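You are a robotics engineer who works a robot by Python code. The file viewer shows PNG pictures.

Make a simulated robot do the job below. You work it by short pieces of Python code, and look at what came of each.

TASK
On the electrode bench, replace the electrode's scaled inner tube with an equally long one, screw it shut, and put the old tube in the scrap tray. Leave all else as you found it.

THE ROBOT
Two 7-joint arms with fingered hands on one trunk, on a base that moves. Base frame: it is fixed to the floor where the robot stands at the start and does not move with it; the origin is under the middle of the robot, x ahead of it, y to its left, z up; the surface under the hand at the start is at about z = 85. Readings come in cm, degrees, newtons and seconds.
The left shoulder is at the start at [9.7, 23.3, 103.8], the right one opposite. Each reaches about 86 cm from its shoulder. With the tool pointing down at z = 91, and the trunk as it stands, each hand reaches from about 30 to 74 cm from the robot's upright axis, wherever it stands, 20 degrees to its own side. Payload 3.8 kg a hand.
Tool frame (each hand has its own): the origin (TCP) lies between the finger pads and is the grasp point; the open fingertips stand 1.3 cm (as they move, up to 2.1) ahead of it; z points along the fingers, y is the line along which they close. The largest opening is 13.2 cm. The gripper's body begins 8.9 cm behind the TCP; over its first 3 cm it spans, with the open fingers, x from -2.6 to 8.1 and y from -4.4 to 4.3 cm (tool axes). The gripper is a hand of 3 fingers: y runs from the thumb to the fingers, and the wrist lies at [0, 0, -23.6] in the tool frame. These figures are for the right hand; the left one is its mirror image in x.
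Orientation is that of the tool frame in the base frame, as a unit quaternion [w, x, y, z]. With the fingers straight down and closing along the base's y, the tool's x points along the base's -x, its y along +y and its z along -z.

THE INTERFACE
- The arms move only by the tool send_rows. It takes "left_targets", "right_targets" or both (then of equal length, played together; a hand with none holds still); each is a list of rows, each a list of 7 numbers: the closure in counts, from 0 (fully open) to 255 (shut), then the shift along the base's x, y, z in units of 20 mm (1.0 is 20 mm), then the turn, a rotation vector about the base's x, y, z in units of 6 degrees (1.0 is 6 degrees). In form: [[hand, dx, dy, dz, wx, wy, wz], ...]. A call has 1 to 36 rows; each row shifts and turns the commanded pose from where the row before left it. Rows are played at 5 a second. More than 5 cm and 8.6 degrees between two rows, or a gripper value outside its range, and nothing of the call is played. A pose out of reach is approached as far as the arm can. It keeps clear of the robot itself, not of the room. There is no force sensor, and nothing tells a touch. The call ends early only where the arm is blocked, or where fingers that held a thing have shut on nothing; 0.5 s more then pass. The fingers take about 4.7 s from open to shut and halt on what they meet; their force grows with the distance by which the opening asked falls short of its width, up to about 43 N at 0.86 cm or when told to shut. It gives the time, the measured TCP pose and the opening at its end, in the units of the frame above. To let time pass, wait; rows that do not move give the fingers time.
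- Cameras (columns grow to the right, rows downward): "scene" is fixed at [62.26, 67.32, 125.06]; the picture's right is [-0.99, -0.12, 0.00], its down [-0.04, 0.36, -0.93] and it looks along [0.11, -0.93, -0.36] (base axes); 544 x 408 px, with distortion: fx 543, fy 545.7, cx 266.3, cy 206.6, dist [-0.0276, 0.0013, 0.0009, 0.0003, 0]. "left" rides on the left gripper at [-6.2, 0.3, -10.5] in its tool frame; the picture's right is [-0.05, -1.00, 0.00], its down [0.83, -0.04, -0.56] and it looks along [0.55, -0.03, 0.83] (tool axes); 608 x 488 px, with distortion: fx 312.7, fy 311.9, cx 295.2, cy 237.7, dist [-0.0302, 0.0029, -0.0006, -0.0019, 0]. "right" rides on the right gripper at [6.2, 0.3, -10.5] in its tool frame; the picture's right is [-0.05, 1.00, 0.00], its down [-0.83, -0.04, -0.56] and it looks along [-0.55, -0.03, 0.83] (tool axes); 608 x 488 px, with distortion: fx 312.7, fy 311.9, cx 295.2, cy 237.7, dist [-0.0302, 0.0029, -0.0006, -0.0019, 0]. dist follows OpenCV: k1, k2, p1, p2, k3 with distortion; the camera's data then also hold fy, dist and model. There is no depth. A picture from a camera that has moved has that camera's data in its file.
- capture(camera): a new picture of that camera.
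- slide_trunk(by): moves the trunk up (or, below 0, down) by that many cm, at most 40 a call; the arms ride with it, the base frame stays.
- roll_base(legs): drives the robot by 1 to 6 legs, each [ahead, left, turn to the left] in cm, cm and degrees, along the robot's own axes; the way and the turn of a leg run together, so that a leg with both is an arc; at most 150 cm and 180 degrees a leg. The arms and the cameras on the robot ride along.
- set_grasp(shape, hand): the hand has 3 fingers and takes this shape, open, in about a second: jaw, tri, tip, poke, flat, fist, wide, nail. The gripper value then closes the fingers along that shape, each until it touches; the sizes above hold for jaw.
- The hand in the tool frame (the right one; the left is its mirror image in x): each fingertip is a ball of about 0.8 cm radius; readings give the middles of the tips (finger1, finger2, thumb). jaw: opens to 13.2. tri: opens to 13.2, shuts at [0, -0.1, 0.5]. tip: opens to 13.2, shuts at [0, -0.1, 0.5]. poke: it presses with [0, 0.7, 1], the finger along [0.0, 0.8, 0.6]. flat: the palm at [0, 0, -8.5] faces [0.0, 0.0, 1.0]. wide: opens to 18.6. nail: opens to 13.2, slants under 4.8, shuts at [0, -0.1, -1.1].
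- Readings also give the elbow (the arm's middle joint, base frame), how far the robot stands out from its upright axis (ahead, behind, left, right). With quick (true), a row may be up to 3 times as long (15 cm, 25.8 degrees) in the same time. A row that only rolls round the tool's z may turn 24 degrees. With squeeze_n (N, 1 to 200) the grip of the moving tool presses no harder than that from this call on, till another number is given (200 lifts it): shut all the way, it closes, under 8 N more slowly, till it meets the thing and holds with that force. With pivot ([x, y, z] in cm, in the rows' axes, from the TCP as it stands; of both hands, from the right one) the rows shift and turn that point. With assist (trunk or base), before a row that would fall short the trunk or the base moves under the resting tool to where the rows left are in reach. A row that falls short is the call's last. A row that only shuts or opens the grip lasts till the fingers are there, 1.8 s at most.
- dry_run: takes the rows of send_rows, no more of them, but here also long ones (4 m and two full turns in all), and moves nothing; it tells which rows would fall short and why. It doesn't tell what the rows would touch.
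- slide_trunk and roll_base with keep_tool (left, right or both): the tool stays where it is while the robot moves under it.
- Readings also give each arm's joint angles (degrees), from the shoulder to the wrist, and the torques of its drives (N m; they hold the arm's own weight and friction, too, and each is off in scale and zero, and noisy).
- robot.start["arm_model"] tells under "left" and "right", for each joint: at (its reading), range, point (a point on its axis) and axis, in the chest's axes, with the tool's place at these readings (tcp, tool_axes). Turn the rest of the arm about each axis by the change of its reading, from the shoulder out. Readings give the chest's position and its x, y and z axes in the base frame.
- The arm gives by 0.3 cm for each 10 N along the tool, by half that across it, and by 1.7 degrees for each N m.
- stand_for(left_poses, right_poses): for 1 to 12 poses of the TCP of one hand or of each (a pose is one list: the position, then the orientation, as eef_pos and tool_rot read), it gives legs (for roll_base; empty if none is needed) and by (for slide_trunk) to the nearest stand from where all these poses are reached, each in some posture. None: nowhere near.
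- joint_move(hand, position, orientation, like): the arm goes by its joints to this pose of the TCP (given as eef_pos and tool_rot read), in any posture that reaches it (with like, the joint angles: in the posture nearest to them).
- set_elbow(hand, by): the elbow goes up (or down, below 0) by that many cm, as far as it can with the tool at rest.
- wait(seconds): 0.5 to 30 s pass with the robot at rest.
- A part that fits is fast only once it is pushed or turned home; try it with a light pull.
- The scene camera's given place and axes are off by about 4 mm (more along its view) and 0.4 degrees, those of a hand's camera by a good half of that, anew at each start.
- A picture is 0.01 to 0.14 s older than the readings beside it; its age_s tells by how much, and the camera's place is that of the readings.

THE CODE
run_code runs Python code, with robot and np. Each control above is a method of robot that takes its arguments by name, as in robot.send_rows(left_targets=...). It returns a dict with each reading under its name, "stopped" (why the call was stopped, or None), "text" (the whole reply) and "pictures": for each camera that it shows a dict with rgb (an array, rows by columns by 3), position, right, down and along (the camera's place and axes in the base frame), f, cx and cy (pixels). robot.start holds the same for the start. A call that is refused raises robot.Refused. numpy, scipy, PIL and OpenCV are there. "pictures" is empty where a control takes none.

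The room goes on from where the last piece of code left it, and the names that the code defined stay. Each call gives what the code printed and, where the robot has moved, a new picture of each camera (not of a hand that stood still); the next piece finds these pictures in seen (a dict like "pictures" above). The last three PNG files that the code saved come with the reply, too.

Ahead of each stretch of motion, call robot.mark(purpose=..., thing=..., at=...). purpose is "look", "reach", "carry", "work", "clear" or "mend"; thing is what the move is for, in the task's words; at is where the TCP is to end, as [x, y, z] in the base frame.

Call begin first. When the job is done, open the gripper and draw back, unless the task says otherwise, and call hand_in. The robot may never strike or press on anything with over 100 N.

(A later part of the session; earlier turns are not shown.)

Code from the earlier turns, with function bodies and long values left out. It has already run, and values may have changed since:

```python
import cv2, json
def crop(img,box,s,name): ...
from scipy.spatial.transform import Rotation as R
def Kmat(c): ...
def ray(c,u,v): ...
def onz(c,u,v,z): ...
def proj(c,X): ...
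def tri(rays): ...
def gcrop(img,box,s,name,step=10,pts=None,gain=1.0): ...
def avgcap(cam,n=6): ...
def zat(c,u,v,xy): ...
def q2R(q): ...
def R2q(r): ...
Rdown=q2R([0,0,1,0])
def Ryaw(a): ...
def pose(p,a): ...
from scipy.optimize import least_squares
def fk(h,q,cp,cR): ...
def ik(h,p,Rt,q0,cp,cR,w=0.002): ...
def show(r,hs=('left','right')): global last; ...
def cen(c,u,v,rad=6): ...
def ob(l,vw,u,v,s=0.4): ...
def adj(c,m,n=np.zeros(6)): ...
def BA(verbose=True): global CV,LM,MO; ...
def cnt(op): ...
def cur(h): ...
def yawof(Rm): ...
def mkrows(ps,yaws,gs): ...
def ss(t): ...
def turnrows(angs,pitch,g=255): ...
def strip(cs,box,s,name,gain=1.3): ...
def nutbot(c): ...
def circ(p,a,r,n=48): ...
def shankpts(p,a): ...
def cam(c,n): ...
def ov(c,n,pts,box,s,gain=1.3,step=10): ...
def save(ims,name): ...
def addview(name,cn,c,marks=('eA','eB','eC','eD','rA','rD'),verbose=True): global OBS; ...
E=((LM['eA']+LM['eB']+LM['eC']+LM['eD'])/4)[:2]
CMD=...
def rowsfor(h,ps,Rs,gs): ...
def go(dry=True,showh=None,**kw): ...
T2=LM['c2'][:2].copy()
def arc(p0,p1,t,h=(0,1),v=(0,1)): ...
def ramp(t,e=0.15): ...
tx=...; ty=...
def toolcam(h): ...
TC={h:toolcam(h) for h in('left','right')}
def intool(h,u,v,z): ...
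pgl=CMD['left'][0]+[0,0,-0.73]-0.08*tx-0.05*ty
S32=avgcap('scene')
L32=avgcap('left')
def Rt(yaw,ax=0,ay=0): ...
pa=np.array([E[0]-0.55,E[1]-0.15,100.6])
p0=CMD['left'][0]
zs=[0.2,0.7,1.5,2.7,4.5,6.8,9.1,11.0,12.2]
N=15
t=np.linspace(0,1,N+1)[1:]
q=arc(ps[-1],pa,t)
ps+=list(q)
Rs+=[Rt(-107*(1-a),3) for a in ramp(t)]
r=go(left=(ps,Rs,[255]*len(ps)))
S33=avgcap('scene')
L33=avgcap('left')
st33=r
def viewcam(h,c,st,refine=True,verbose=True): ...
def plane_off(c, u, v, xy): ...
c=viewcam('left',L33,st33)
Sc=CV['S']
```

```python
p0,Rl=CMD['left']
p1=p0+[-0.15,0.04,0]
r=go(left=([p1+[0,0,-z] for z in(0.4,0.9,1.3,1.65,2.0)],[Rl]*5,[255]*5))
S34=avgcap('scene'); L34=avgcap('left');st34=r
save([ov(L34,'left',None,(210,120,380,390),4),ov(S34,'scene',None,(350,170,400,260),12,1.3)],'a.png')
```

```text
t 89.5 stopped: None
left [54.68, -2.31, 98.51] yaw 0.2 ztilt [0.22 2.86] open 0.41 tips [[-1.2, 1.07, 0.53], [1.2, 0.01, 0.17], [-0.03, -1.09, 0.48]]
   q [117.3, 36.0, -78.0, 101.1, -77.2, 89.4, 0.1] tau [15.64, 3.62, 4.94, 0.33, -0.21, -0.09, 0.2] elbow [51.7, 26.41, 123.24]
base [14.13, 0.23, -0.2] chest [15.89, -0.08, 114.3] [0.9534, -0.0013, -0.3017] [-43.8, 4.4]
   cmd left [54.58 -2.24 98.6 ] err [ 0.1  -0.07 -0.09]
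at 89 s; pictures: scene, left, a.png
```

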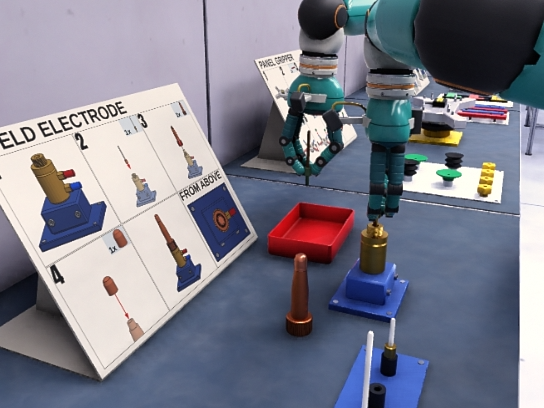

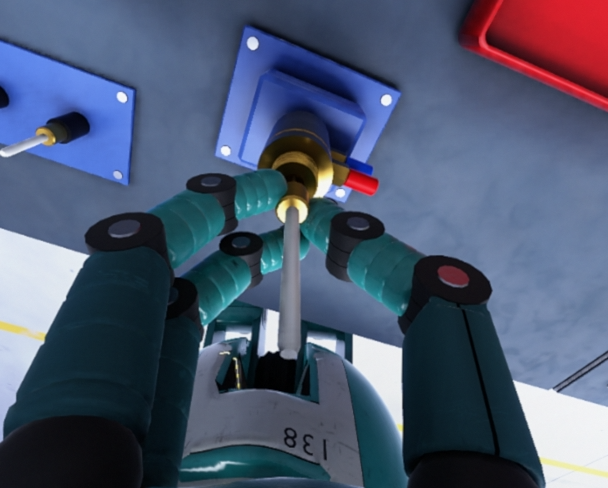

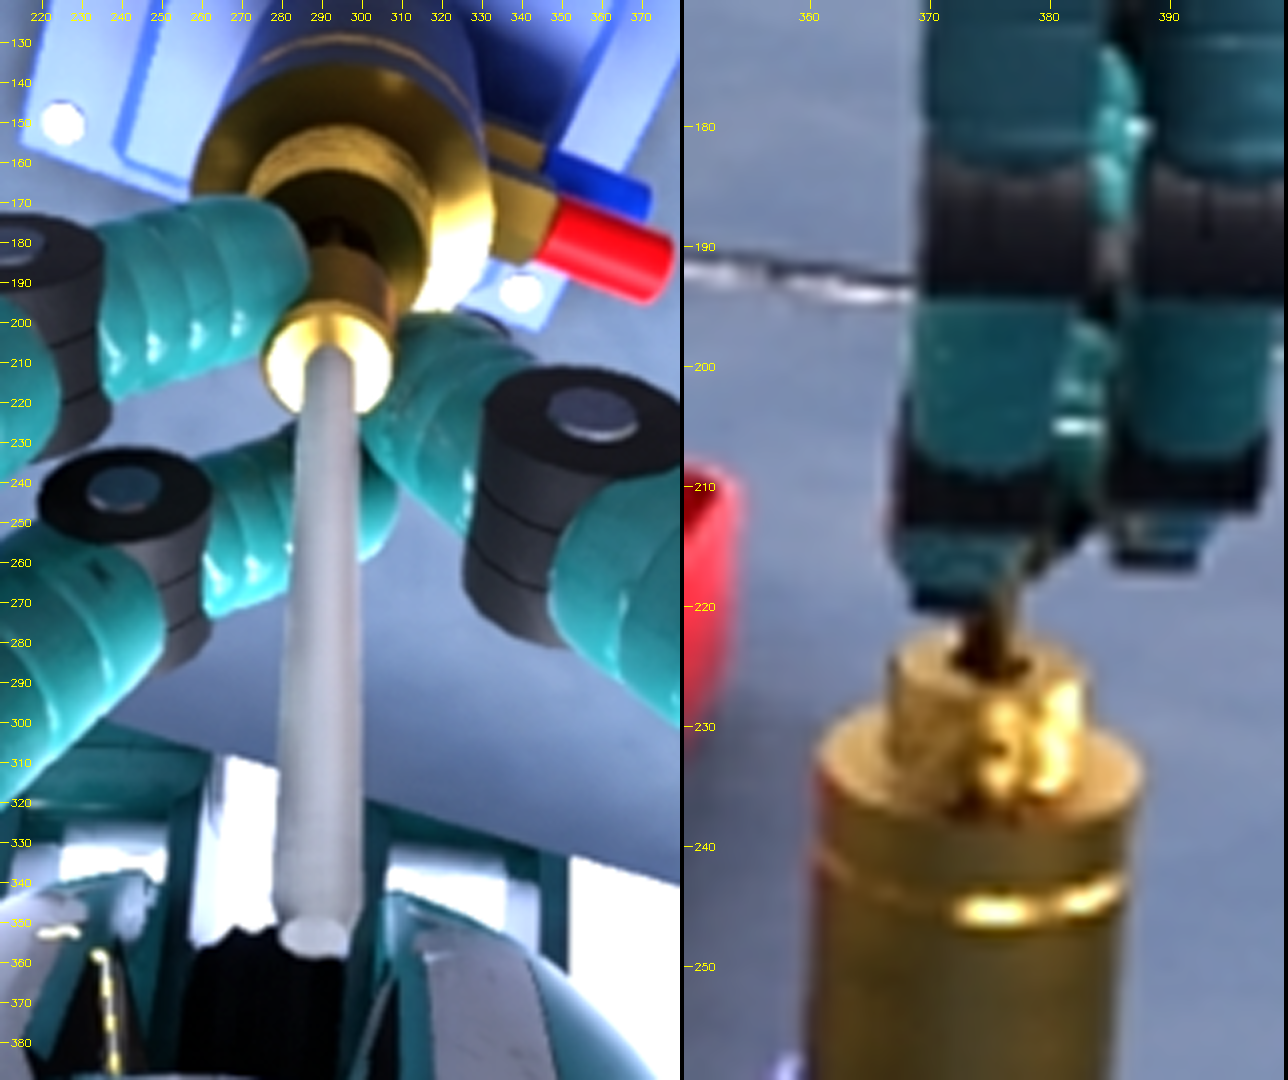

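```python
p0,Rl=CMD['left']
p1=p0+[-0.02,0.12,0]
robot.mark(purpose='work',thing="new inner tube (press it home)",at=(p1+[0,0,-1.2]).tolist())
r=go(left=([p1+[0,0,-z] for z in(0.2,0.55,0.85,1.1,1.27)],[Rl]*5,[255]*5))
S35=avgcap('scene'); L35=avgcap('left');st35=r
c=viewcam('left',L35,st35)
home=np.vstack([circ([*E,97.5],[0,0,1],0.6,32),circ([*E,103.68],[0,0,1],0.2,12)])
save([ov(c,None,home,(210,120,380,390),4),ov(S35,'scene',None,(350,170,400,260),12,1.3)],'a.png')
```

```text
t 90.9 stopped: None
left [54.6, -2.14, 97.58] yaw 0.0 ztilt [0.34 2.98] open 0.45 tips [[-1.2, 1.07, 0.53], [1.22, 0.29, 0.2], [-0.03, -1.09, 0.48]]
   q [116.3, 36.0, -78.6, 101.9, -78.3, 88.6, 0.6] tau [13.77, 2.75, 3.48, 0.67, -0.16, -0.24, 0.12] elbow [51.55, 26.34, 122.68]
base [14.13, 0.24, -0.2] chest [15.85, -0.07, 114.31] [0.9536, -0.0013, -0.301] [-43.8, 4.4]
   cmd left [54.56 -2.12 97.33] err [ 0.04 -0.02  0.25]
refined by ['eB', 'eC', 'eD', 'rA', 'rD'] [ 0.01 -0.01 -0.06 -0.02 -0.02  0.12]
at 91 s; pictures: scene, left, a.png
```

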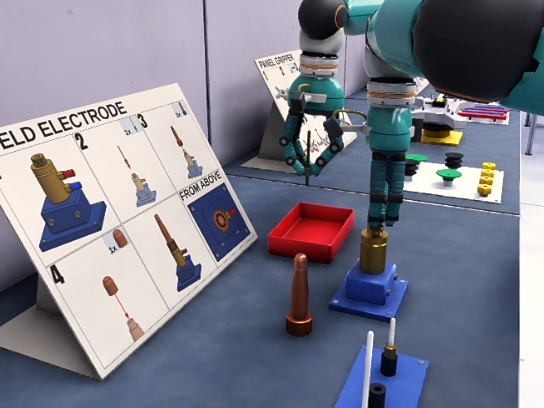

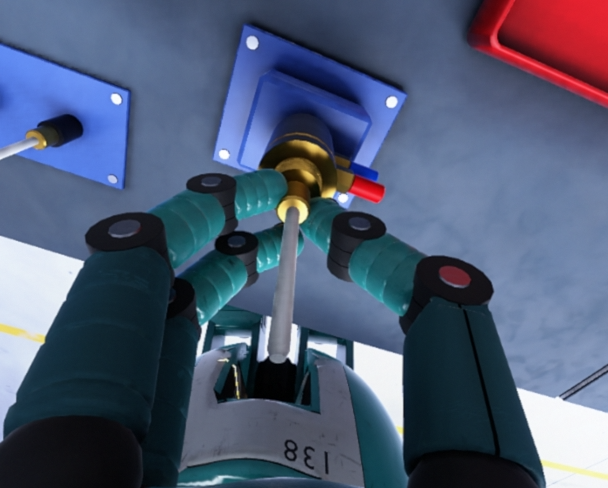

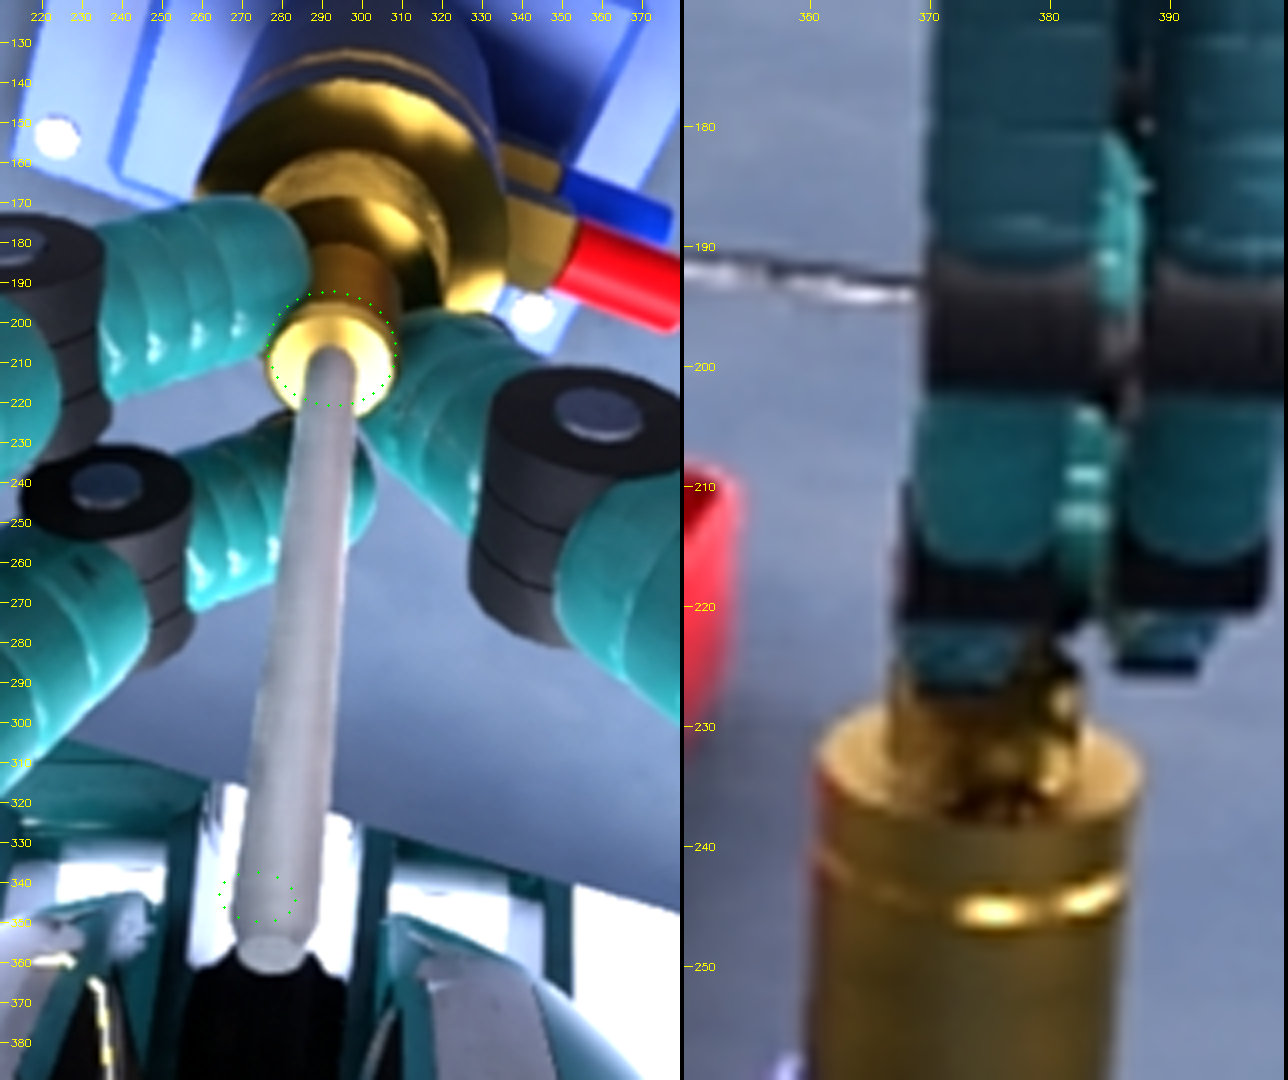

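```python
p0,Rl=CMD['left']
p1=p0+[0.08,0.02,-0.15]
r=go(left=([p1,p1],[Rl]*2,[255]*2))
S36=avgcap('scene'); L36=avgcap('left');st36=r
c36=viewcam('left',L36,st36)
r=go(left=([p1+[0,0,0.35],p1+[0,0,0.55]],[Rl]*2,[255]*2))
S37=avgcap('scene'); L37=avgcap('left');st37=r
c37=viewcam('left',L37,st37)
save([ov(c36,None,home,(245,130,345,380),4.5),ov(c37,None,home,(245,130,345,380),4.5)],'a.png')
strip([S35,S36,S37],(355,200,400,255),10,'b.png')
```

```text
t 91.4 stopped: None
left [54.61, -2.17, 97.59] yaw 0.1 ztilt [0.34 2.98] open 0.27 tips [[-1.2, 1.07, 0.53], [1.15, -0.02, 0.15], [0.0, -1.01, 0.4]]
   q [116.3, 35.9, -78.6, 101.7, -78.4, 88.6, 0.5] tau [12.79, 2.92, 3.05, 0.35, -0.5, -0.29, 0.1] elbow [51.83, 26.54, 122.89]
base [14.13, 0.23, -0.2] chest [15.71, -0.05, 114.19] [0.9537, -0.0013, -0.3007] [-43.8, 4.4]
   cmd left [54.64 -2.1  97.18] err [-0.03 -0.07  0.41]
refined by ['eB', 'eC', 'eD', 'rA', 'rD'] [ 0.02 -0.01 -0.05 -0.03 -0.01  0.01]
t 92.1 stopped: None
left [54.64, -2.14, 97.53] yaw 0.1 ztilt [0.23 2.86] open 0.29 tips [[-1.2, 1.07, 0.53], [1.15, -0.02, 0.15], [0.0, -1.01, 0.4]]
   q [116.4, 36.1, -78.5, 101.8, -78.1, 88.7, 0.3] tau [15.33, 5.92, 5.31, 0.56, -0.31, 0.47, 0.07] elbow [51.88, 26.52, 122.73]
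base [14.13, 0.23, -0.2] chest [15.85, 0.02, 114.32] [0.9533, -0.0013, -0.302] [-43.8, 4.4]
   cmd left [54.64 -2.1  97.73] err [ 0.   -0.04 -0.2 ]
refined by ['eB', 'eC', 'eD', 'rA', 'rD'] [ 0.02 -0.01  0.04  0.01  0.   -0.04]
at 92 s; pictures: scene, a.png, b.png
```

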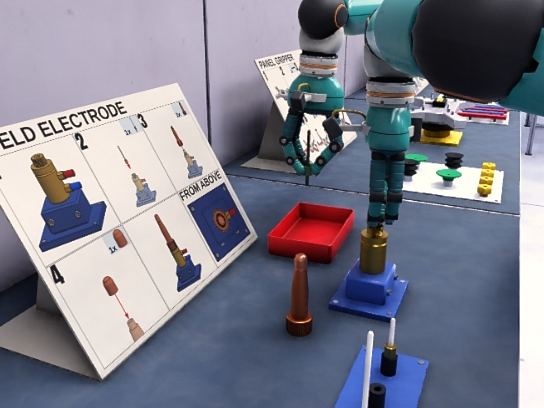

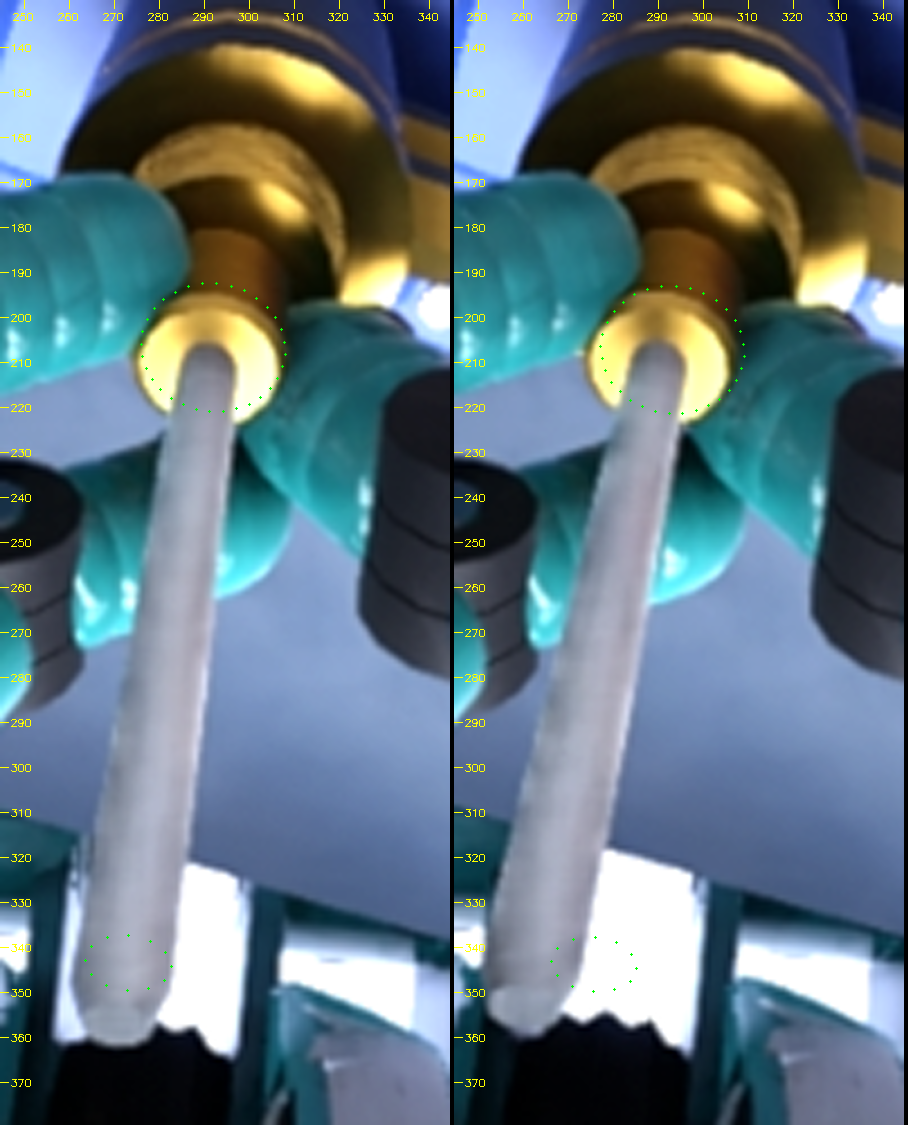

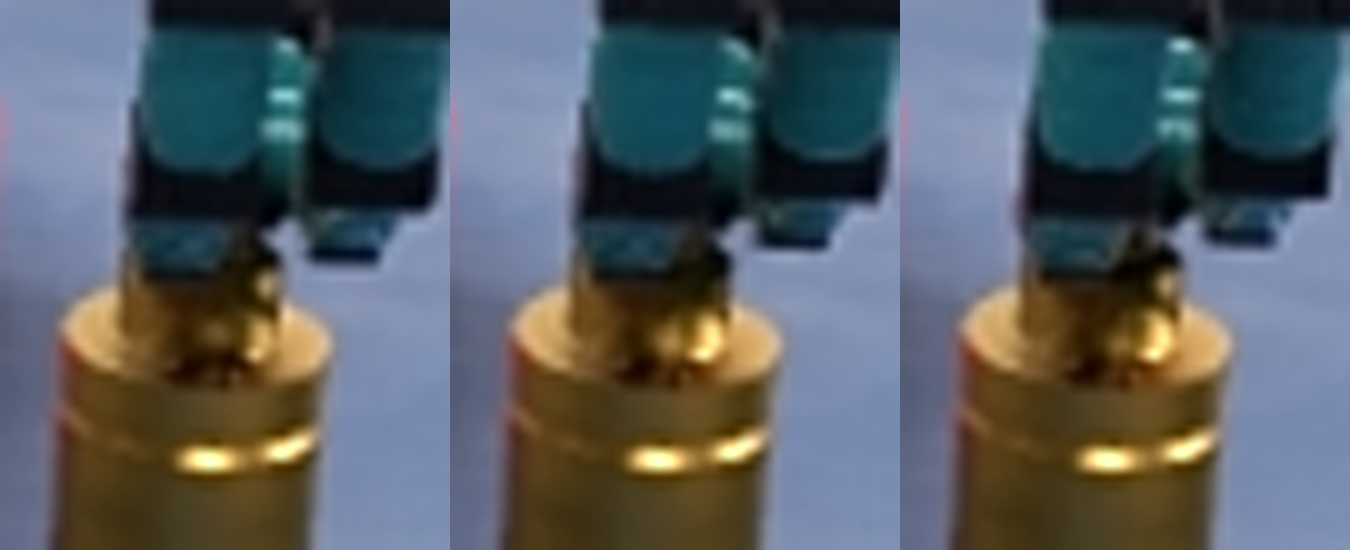

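```python
p0,Rl=CMD['left']
r=go(left=([p0+[0,0,0.1]],[Rl],[255]))
S38=avgcap('scene'); L38=avgcap('left');st38=r
c38=viewcam('left',L38,st38)
for c in(c36,c37,c38): print(c['position'])
save([ov(c,None,home,(245,130,345,380),4) for c in(c36,c37,c38)],'a.png')
strip([S36,S37,S38],(355,200,400,255),10,'b.png')
def shift(a,b,box):
    x0,y0,x1,y1=box
    A=a['f32'][y0:y1,x0:x1].mean(2).astype(np.float32);B=b['f32'][y0:y1,x0:x1].mean(2).astype(np.float32)
    w=np.eye(2,3,dtype=np.float32);cc,w=cv2.findTransformECC(A,B,w,cv2.MOTION_TRANSLATION,(3,100,1e-6),None,1);return w[:,2].round(2),round(cc,3)
print([shift(S36,s,(365,90,410,200)) for s in(S35,S37,S38)])
```

```text
t 92.8 stopped: None
left [54.64, -2.24, 97.73] yaw 0.1 ztilt [0.23 2.86] open 0.24 tips [[-1.2, 1.07, 0.53], [1.22, 0.06, 0.3], [0.0, -1.01, 0.4]]
   q [116.5, 36.0, -78.4, 101.7, -78.0, 88.8, 0.3] tau [16.95, 4.27, 5.19, 0.32, -0.11, 0.27, 0.14] elbow [51.74, 26.44, 122.86]
base [14.13, 0.24, -0.2] chest [15.85, 0.04, 114.34] [0.9534, -0.0012, -0.3017] [-43.8, 4.4]
   cmd left [54.64 -2.1  97.83] err [ 0.   -0.14 -0.1 ]
refined by ['eB', 'eC', 'eD', 'rA', 'rD'] [ 0.02  0.05 -0.    0.03 -0.01 -0.  ]
[ 60.75  -2.53 107.9 ]
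[ 60.81  -2.48 107.93]
[ 60.81  -2.52 108.08]
[(array([0.04, 0.08], dtype=float32), 0.994), (array([-0.6 , -0.27], dtype=float32), 0.979), (array([-0.6 , -1.11], dtype=float32), 0.954)]
at 93 s; pictures: scene, a.png, b.png
```

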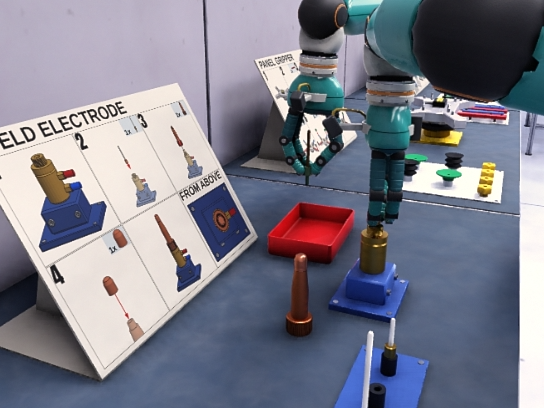

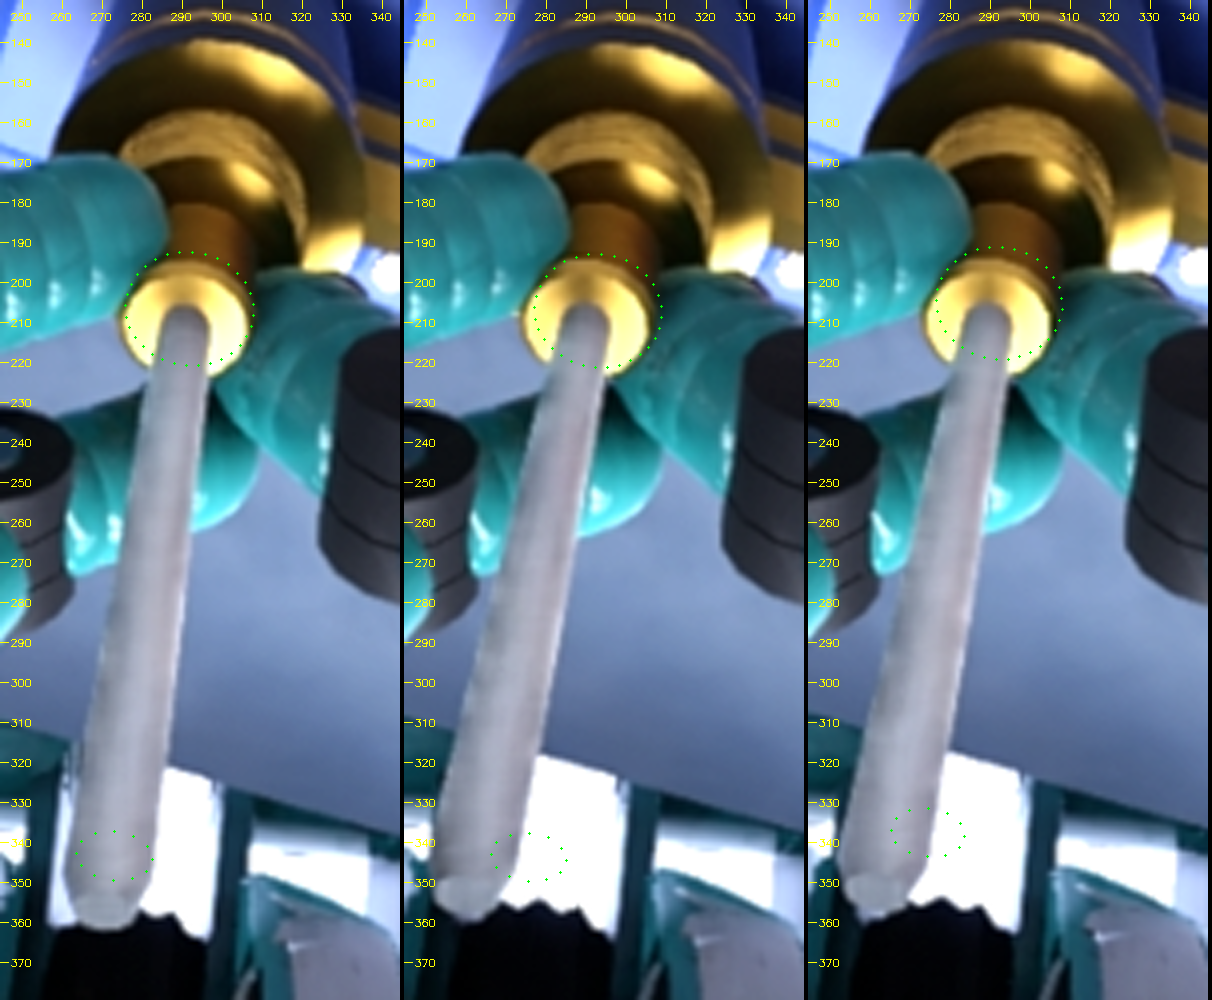

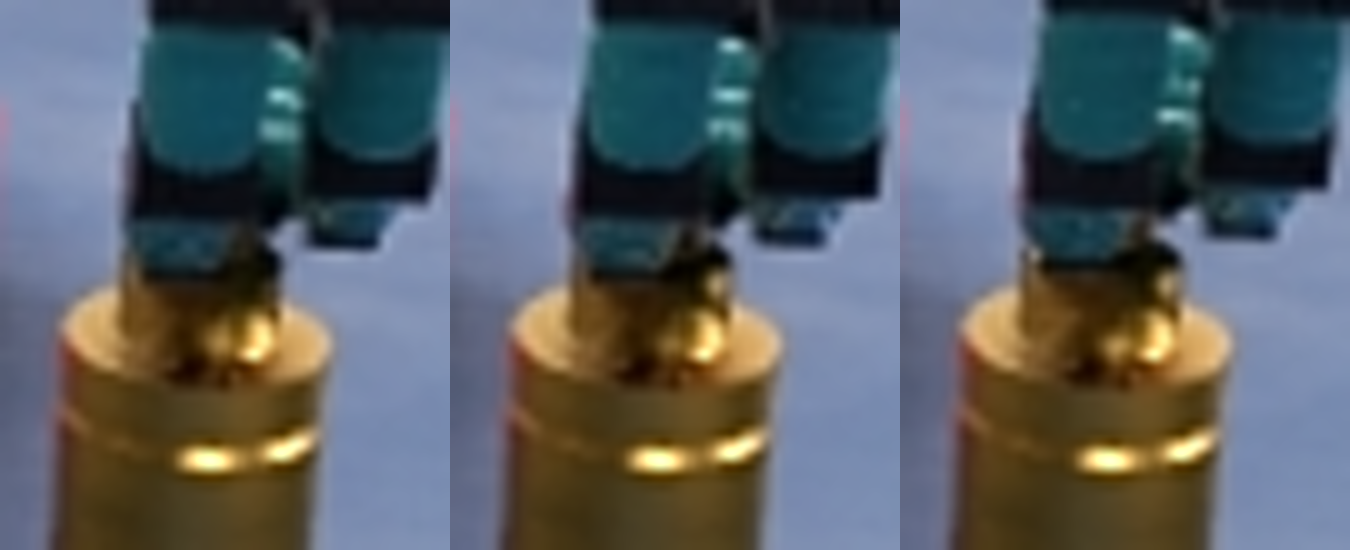

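```python
cs=[viewcam('right',globals()['R%d'%k],globals()['st%d'%k]) for k in(24,25,27,28)]
save([ov(c,None,np.vstack([home,circ([*E,96.18],[0,0,1],1.0,40)]),(250,140,335,370),4.5) for c in cs],'a.png')
save([ov(c,None,np.vstack([home,circ([*E,96.18],[0,0,1],1.0,40),circ([*E,96.18],[0,0,1],0.6,24)]),(260,150,325,230),8) for c in (cs[2],c36)],'b.png')
```

```text
refined by ['eA', 'eB', 'rA', 'rD'] [-0.06  0.06 -0.04  0.02  0.03 -0.11]
refined by ['eA', 'eB', 'rA', 'rD'] [-0.13  0.08  0.03  0.03  0.06 -0.02]
refined by ['eA', 'eB', 'rA', 'rD'] [-0.05  0.09 -0.11 -0.02  0.01 -0.01]
refined by ['eA', 'eB', 'rA', 'rD'] [ 0.04 -0.   -0.06 -0.05 -0.03 -0.01]
at 93 s; pictures: a.png, b.png
```

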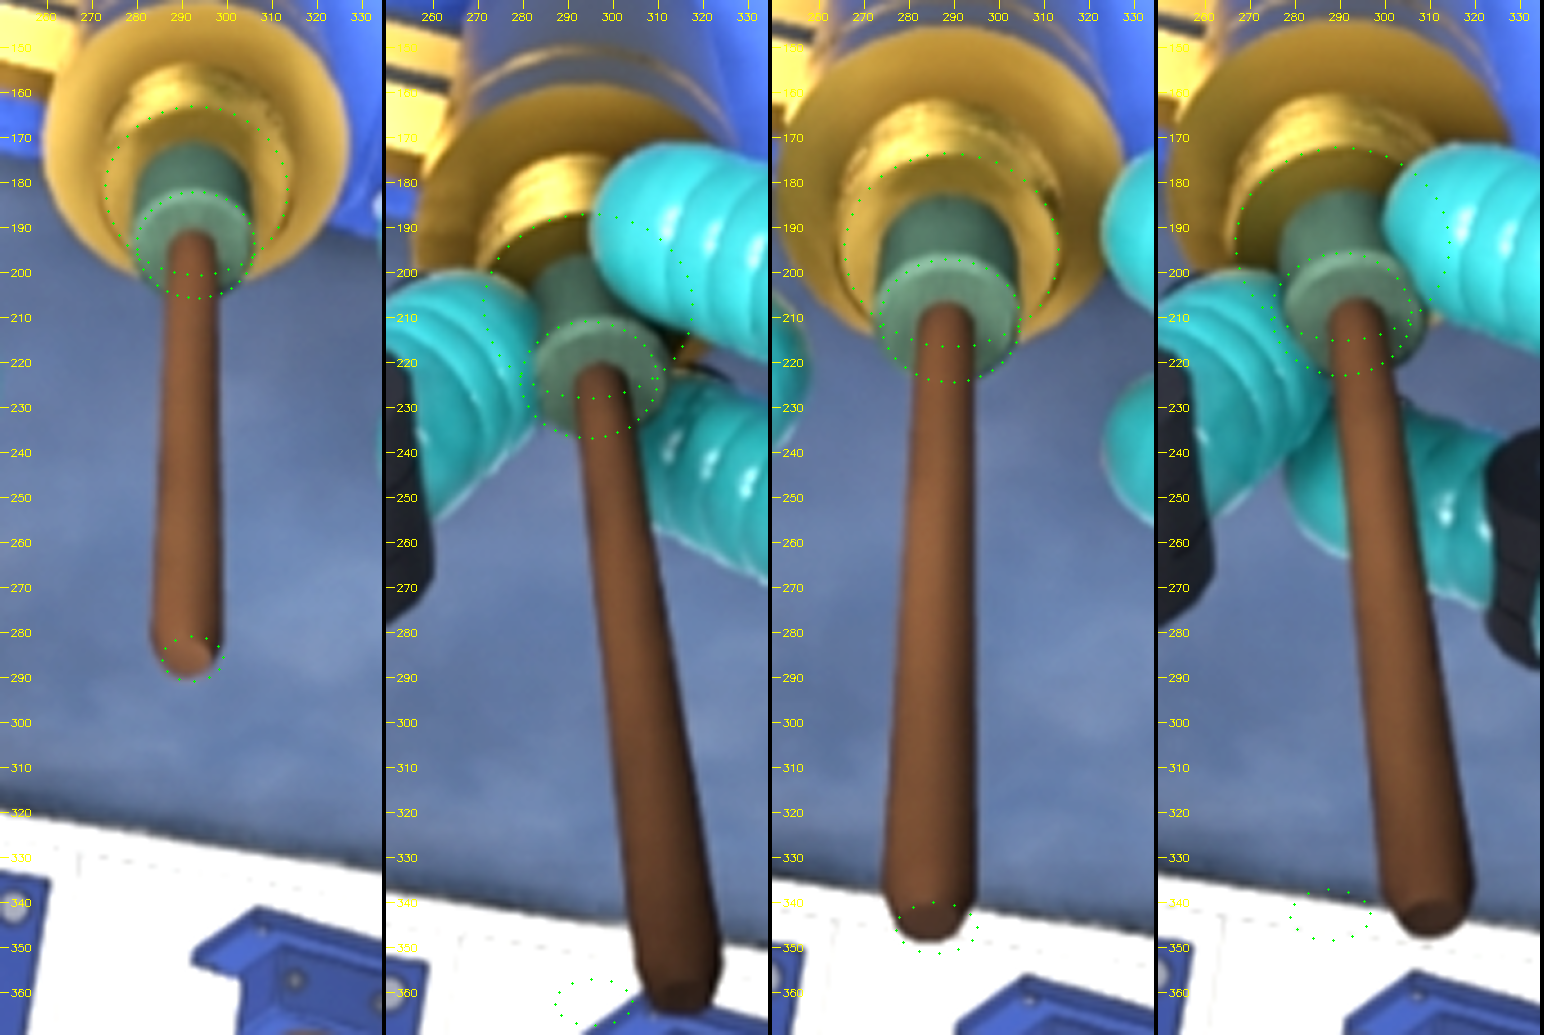

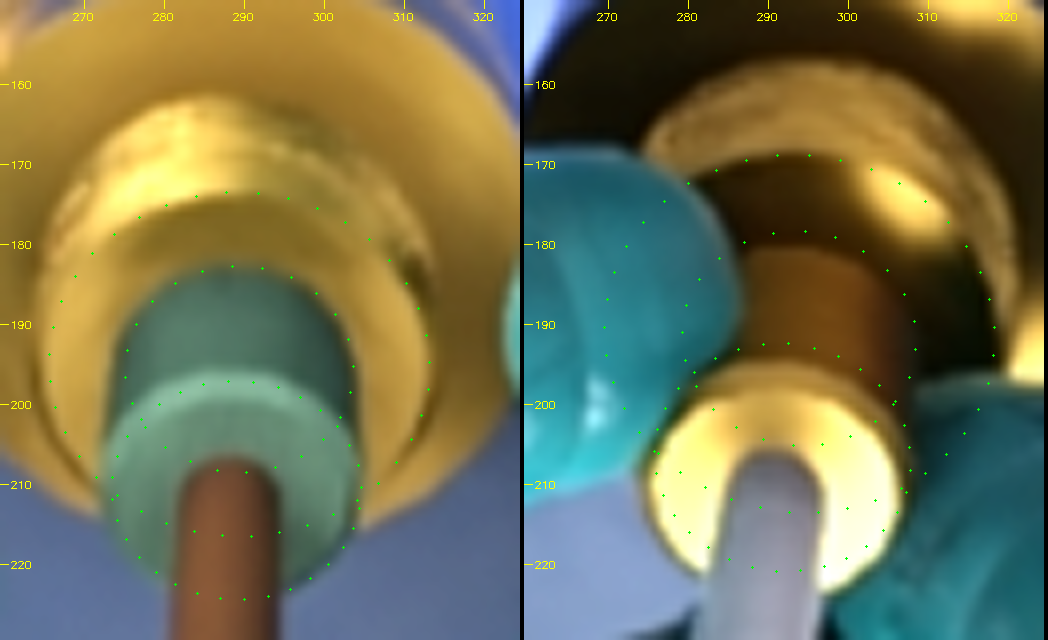

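```python
p0,Rl=CMD['left']
p1=p0+[0.07,-0.04,0]
r=go(left=([p1+[0,0,-z] for z in(0.05,0.35,0.65,0.85)],[Rl]*4,[255]*4))
S39=avgcap('scene'); L39=avgcap('left');st39=r
c39=viewcam('left',L39,st39);print(c39['position'])
home=np.vstack([circ([*E,97.45],[0,0,1],0.6,32),circ([*E,103.63],[0,0,1],0.17,12),circ([*E,96.18],[0,0,1],0.6,24)])
save([ov(c,None,home,(245,130,345,380),4.5) for c in(c36,c39)],'a.png')
print([shift(S36,s,(365,90,410,200)) for s in(S39,)])
```

```text
t 94.1 stopped: None
left [54.74, -2.21, 97.18] yaw 0.1 ztilt [0.34 2.86] open 0.35 tips [[-1.21, 1.19, 0.53], [1.24, 0.23, 0.32], [0.0, -1.01, 0.4]]
   q [116.1, 35.8, -78.7, 101.7, -78.7, 88.4, 0.4] tau [13.68, 2.68, 3.43, 1.11, -0.2, -0.28, 0.13] elbow [51.85, 26.32, 122.53]
base [14.13, 0.23, -0.2] chest [15.8, 0.06, 114.35] [0.9536, -0.0013, -0.301] [-43.8, 4.4]
   cmd left [54.71 -2.14 96.98] err [ 0.03 -0.07  0.2 ]
refined by ['eB', 'eC', 'eD', 'rA', 'rD'] [ 0.01 -0.01  0.09 -0.01  0.01 -0.  ]
[ 60.88  -2.55 107.63]
[(array([-1.01,  1.42], dtype=float32), 0.95)]
at 94 s; pictures: scene, left, a.png
```

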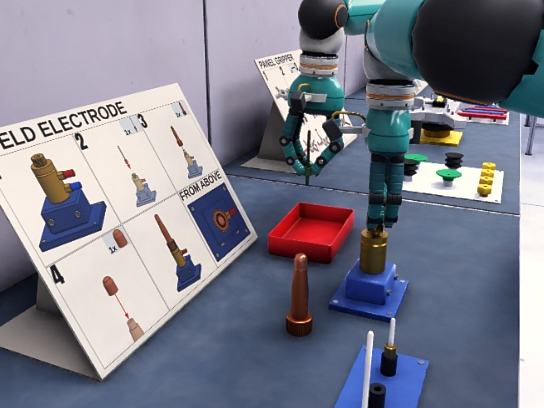

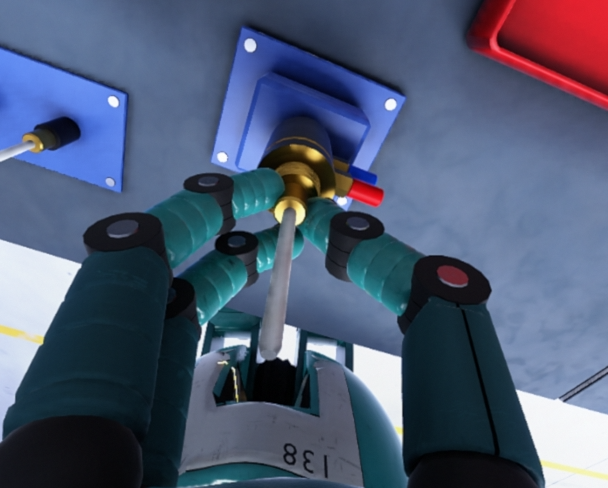

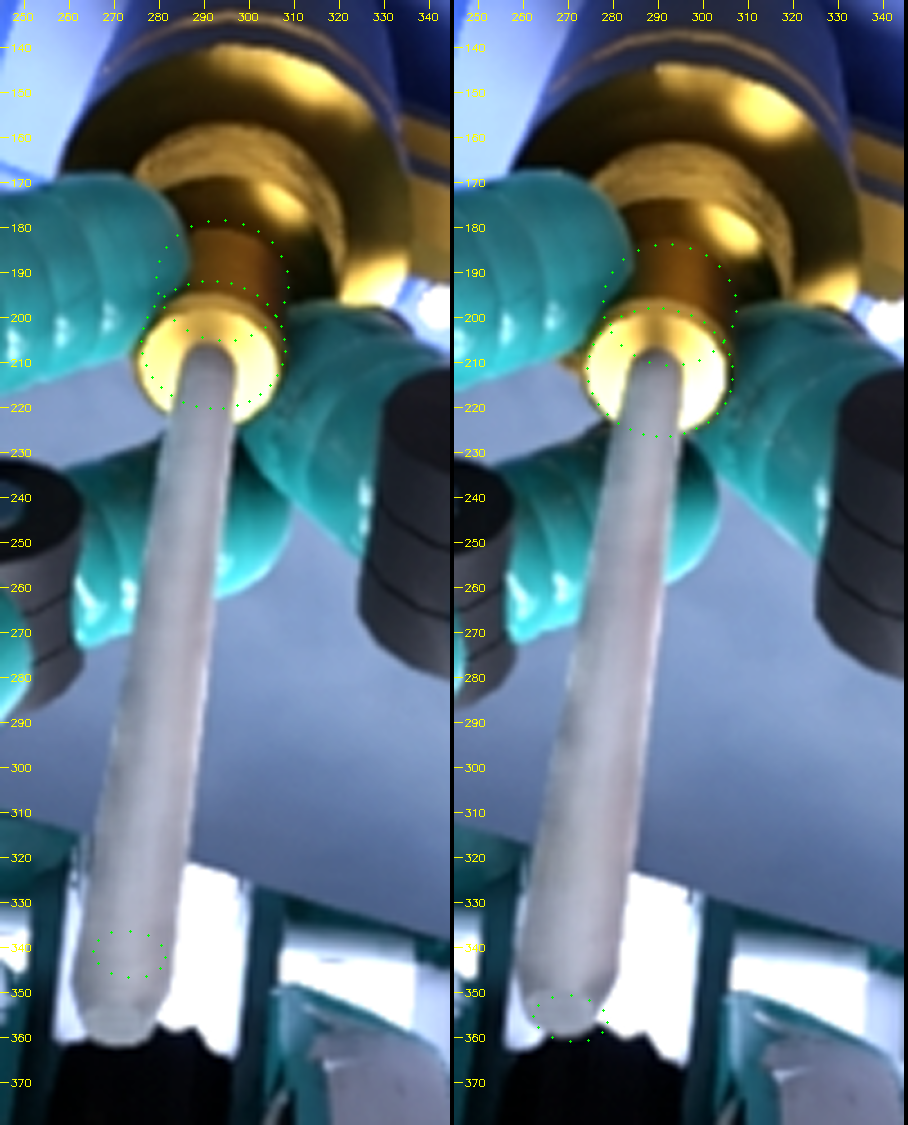

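```python
p0,Rl=CMD['left']
r=go(left=([p0+[0,0,z] for z in(0.4,0.62)],[Rl]*2,[255]*2))
S40=avgcap('scene'); L40=avgcap('left');st40=r
c40=viewcam('left',L40,st40);print(c40['position'])
save([ov(c,None,home,(245,130,345,380),4.5) for c in(c39,c40)],'a.png')
print([shift(S39,s,(365,90,410,200)) for s in(S40,)])
```

```text
t 95.0 stopped: None
left [54.73, -2.17, 97.5] yaw 0.0 ztilt [0.11 2.98] open 0.27 tips [[-1.19, 1.13, 0.48], [1.17, 0.01, 0.23], [0.0, -1.01, 0.4]]
   q [116.3, 35.8, -78.5, 101.4, -78.3, 88.8, 0.1] tau [16.46, 4.94, 5.65, -0.44, -0.42, 0.07, 0.18] elbow [52.06, 26.23, 122.79]
base [14.13, 0.24, -0.2] chest [15.83, 0.05, 114.33] [0.9534, -0.0013, -0.3017] [-43.8, 4.4]
   cmd left [54.71 -2.14 97.6 ] err [ 0.02 -0.03 -0.1 ]
refined by ['eB', 'eC', 'eD', 'rA', 'rD'] [ 0.05 -0.03  0.01 -0.03 -0.03  0.06]
[ 60.95  -2.56 107.85]
[(array([-0.66, -1.33], dtype=float32), 0.945)]
at 95 s; pictures: scene, a.png
```

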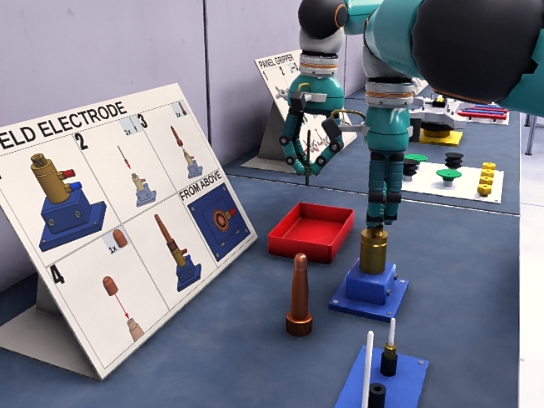

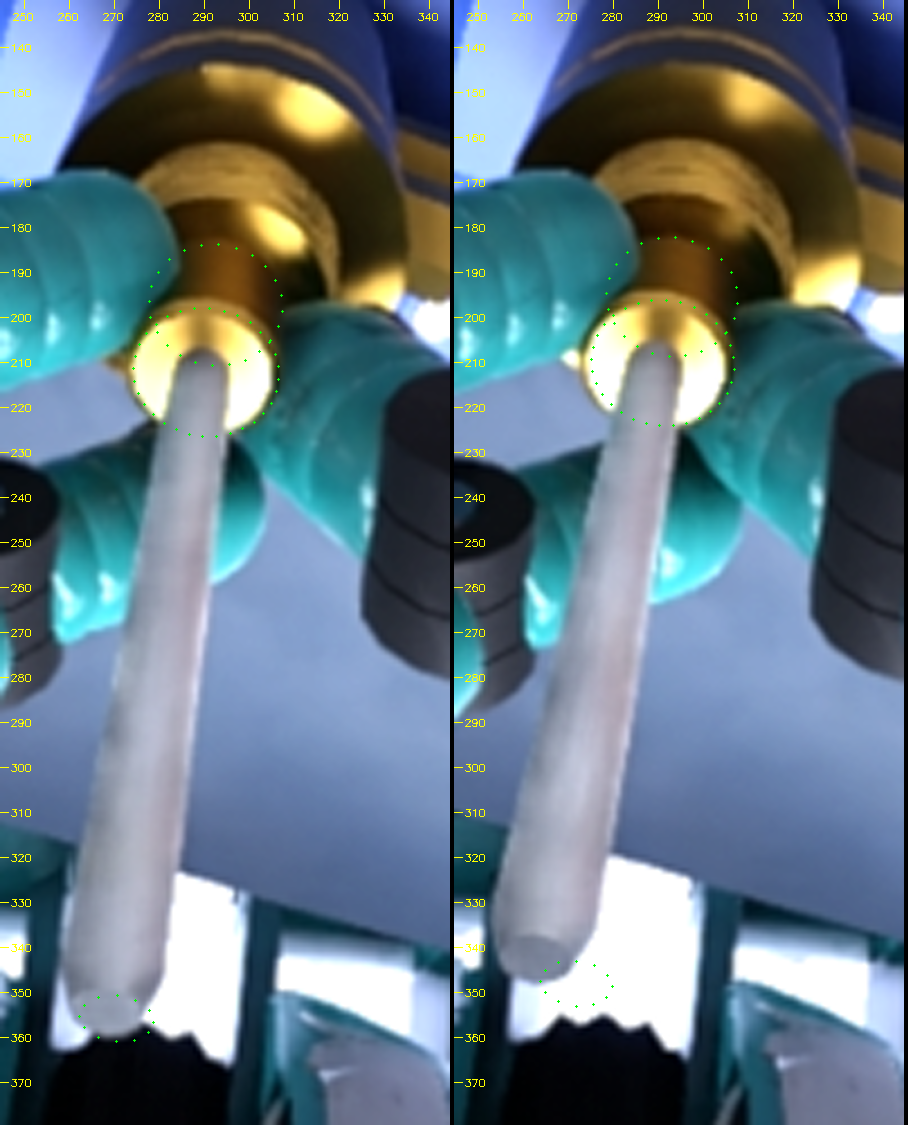

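```python
p0,Rl=CMD['left']
r=go(left=([p0+[-0.04,-0.02,z] for z in(0.27,)],[Rl],[255]))
S41=avgcap('scene'); L41=avgcap('left');st41=r
c41=viewcam('left',L41,st41);print(c41['position'])
save([ov(c,None,home,(245,130,345,380),4.5) for c in(c39,c40,c41)],'a.png')
print([shift(S39,s,(365,90,410,200)) for s in(S40,S41)])
strip([S39,S40,S41],(355,200,400,255),10,'b.png')
```

```text
t 95.5 stopped: None
left [54.72, -2.22, 97.76] yaw 0.1 ztilt [0.23 2.98] open 0.36 tips [[-1.19, 1.13, 0.48], [1.24, 0.23, 0.35], [-0.08, -1.09, 0.43]]
   q [116.5, 35.9, -78.3, 101.3, -78.0, 89.0, 0.1] tau [16.84, 4.95, 5.54, 0.23, -0.1, 0.04, 0.11] elbow [51.8, 26.53, 122.94]
base [14.14, 0.24, -0.2] chest [15.84, 0.05, 114.34] [0.9535, -0.0013, -0.3015] [-43.8, 4.4]
   cmd left [54.67 -2.16 97.87] err [ 0.05 -0.06 -0.11]
refined by ['eB', 'eC', 'eD', 'rA', 'rD'] [ 0.07 -0.02  0.09 -0.01 -0.02  0.01]
[ 60.94  -2.59 108.2 ]
[(array([-0.66, -1.33], dtype=float32), 0.945), (array([-0.48, -4.22], dtype=float32), 0.856)]
at 96 s; pictures: scene, left, a.png, b.png
```

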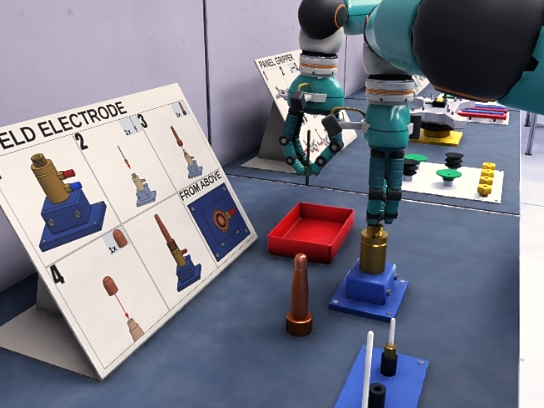

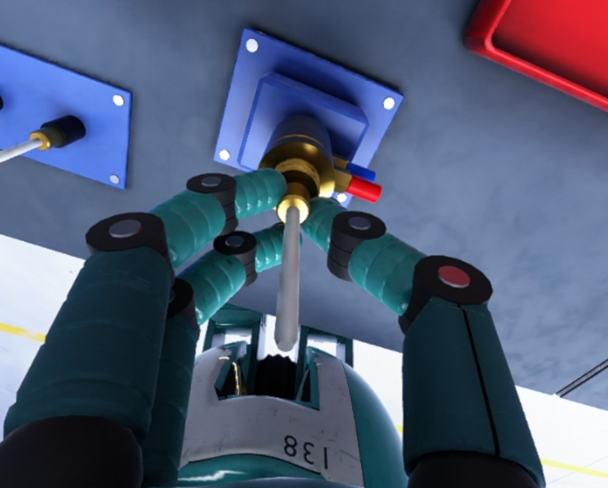

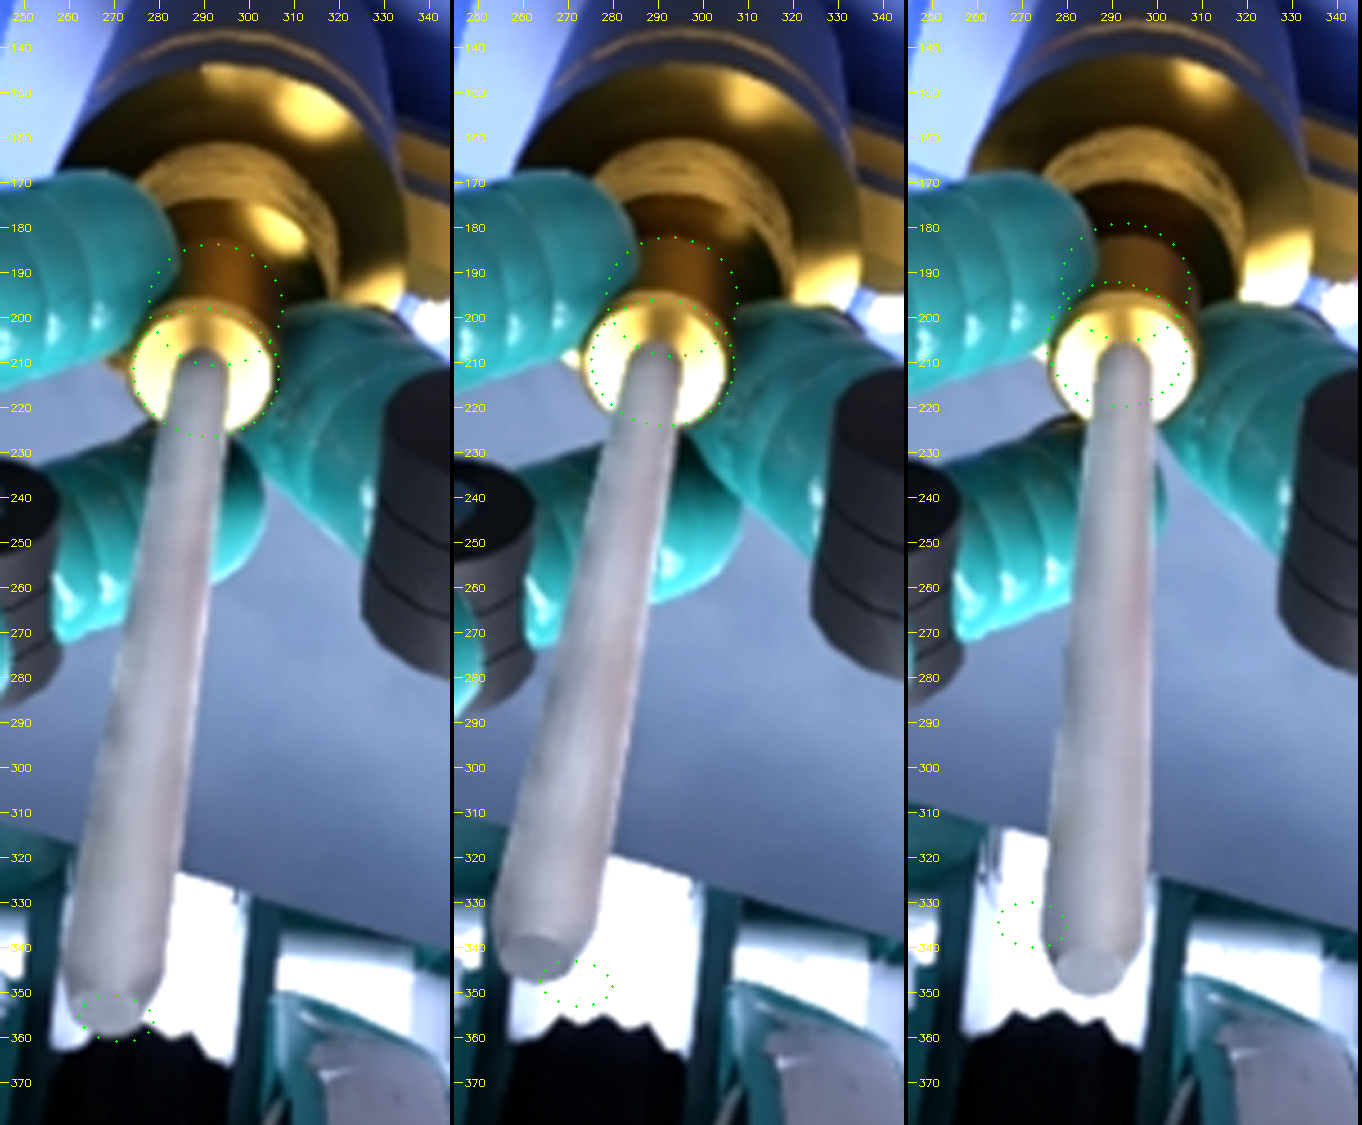

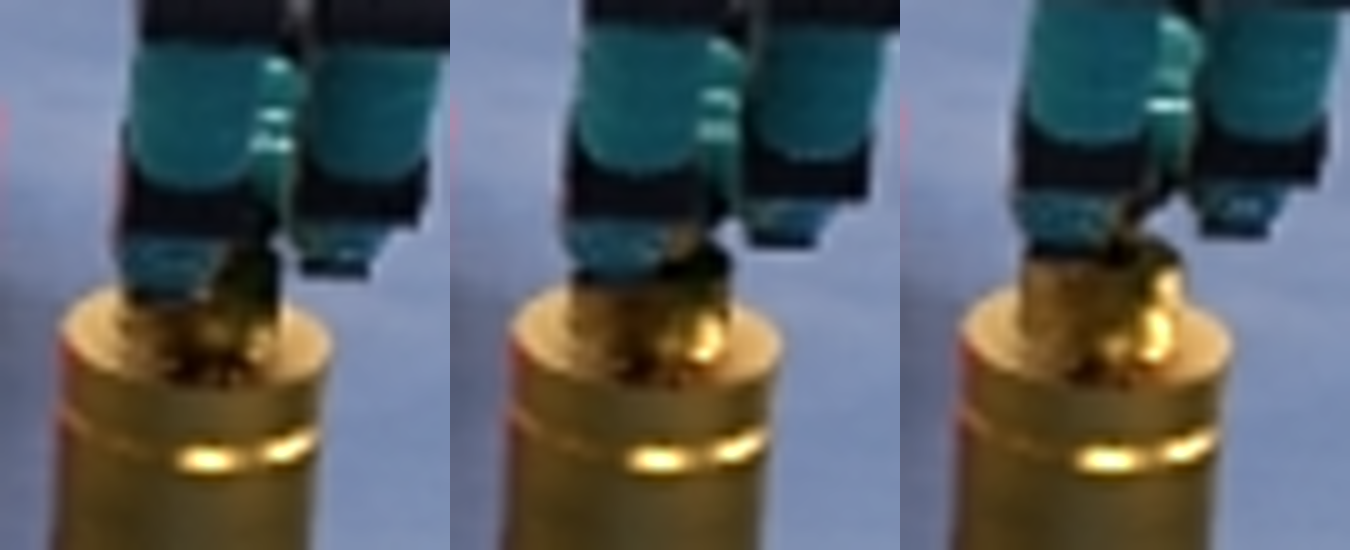

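```python
p0,Rl=CMD['left']
p1=np.array([54.68,-2.13,p0[2]])
r=go(left=([p1+[0,0,z] for z in(0.5,1.0,1.35)],[Rl]*3,[255]*3))
S42=avgcap('scene',4); L42=avgcap('left',4);st42=r
c42=viewcam('left',L42,st42);print(c42['position'])
save([ov(c42,None,circ([*E,96.18],[0,0,1],0.43,24),(245,130,345,380),4.2,1.6),ov(S42,'scene',None,(360,200,390,240),24,1.2,5)],'a.png')
```

```text
t 96.5 stopped: None
left [54.86, -2.07, 99.1] yaw 0.0 ztilt [0.23 2.98] open 0.37 tips [[-1.19, 1.13, 0.48], [1.21, 0.41, 0.32], [-0.04, -1.22, 0.49]]
   q [117.6, 36.3, -77.3, 100.9, -76.7, 90.2, -0.2] tau [16.49, 4.06, 5.81, 0.67, -0.07, -0.07, 0.12] elbow [51.78, 26.38, 123.43]
base [14.13, 0.23, -0.2] chest [15.85, 0.05, 114.34] [0.9534, -0.0013, -0.3016] [-43.8, 4.4]
   cmd left [54.68 -2.13 99.22] err [ 0.18  0.06 -0.12]
refined by ['eA', 'eB', 'eC', 'eD', 'rA', 'rD'] [-0.05 -0.07  0.12 -0.12  0.09  0.03]
[ 60.96  -2.51 109.57]
at 97 s; pictures: scene, left, a.png
```

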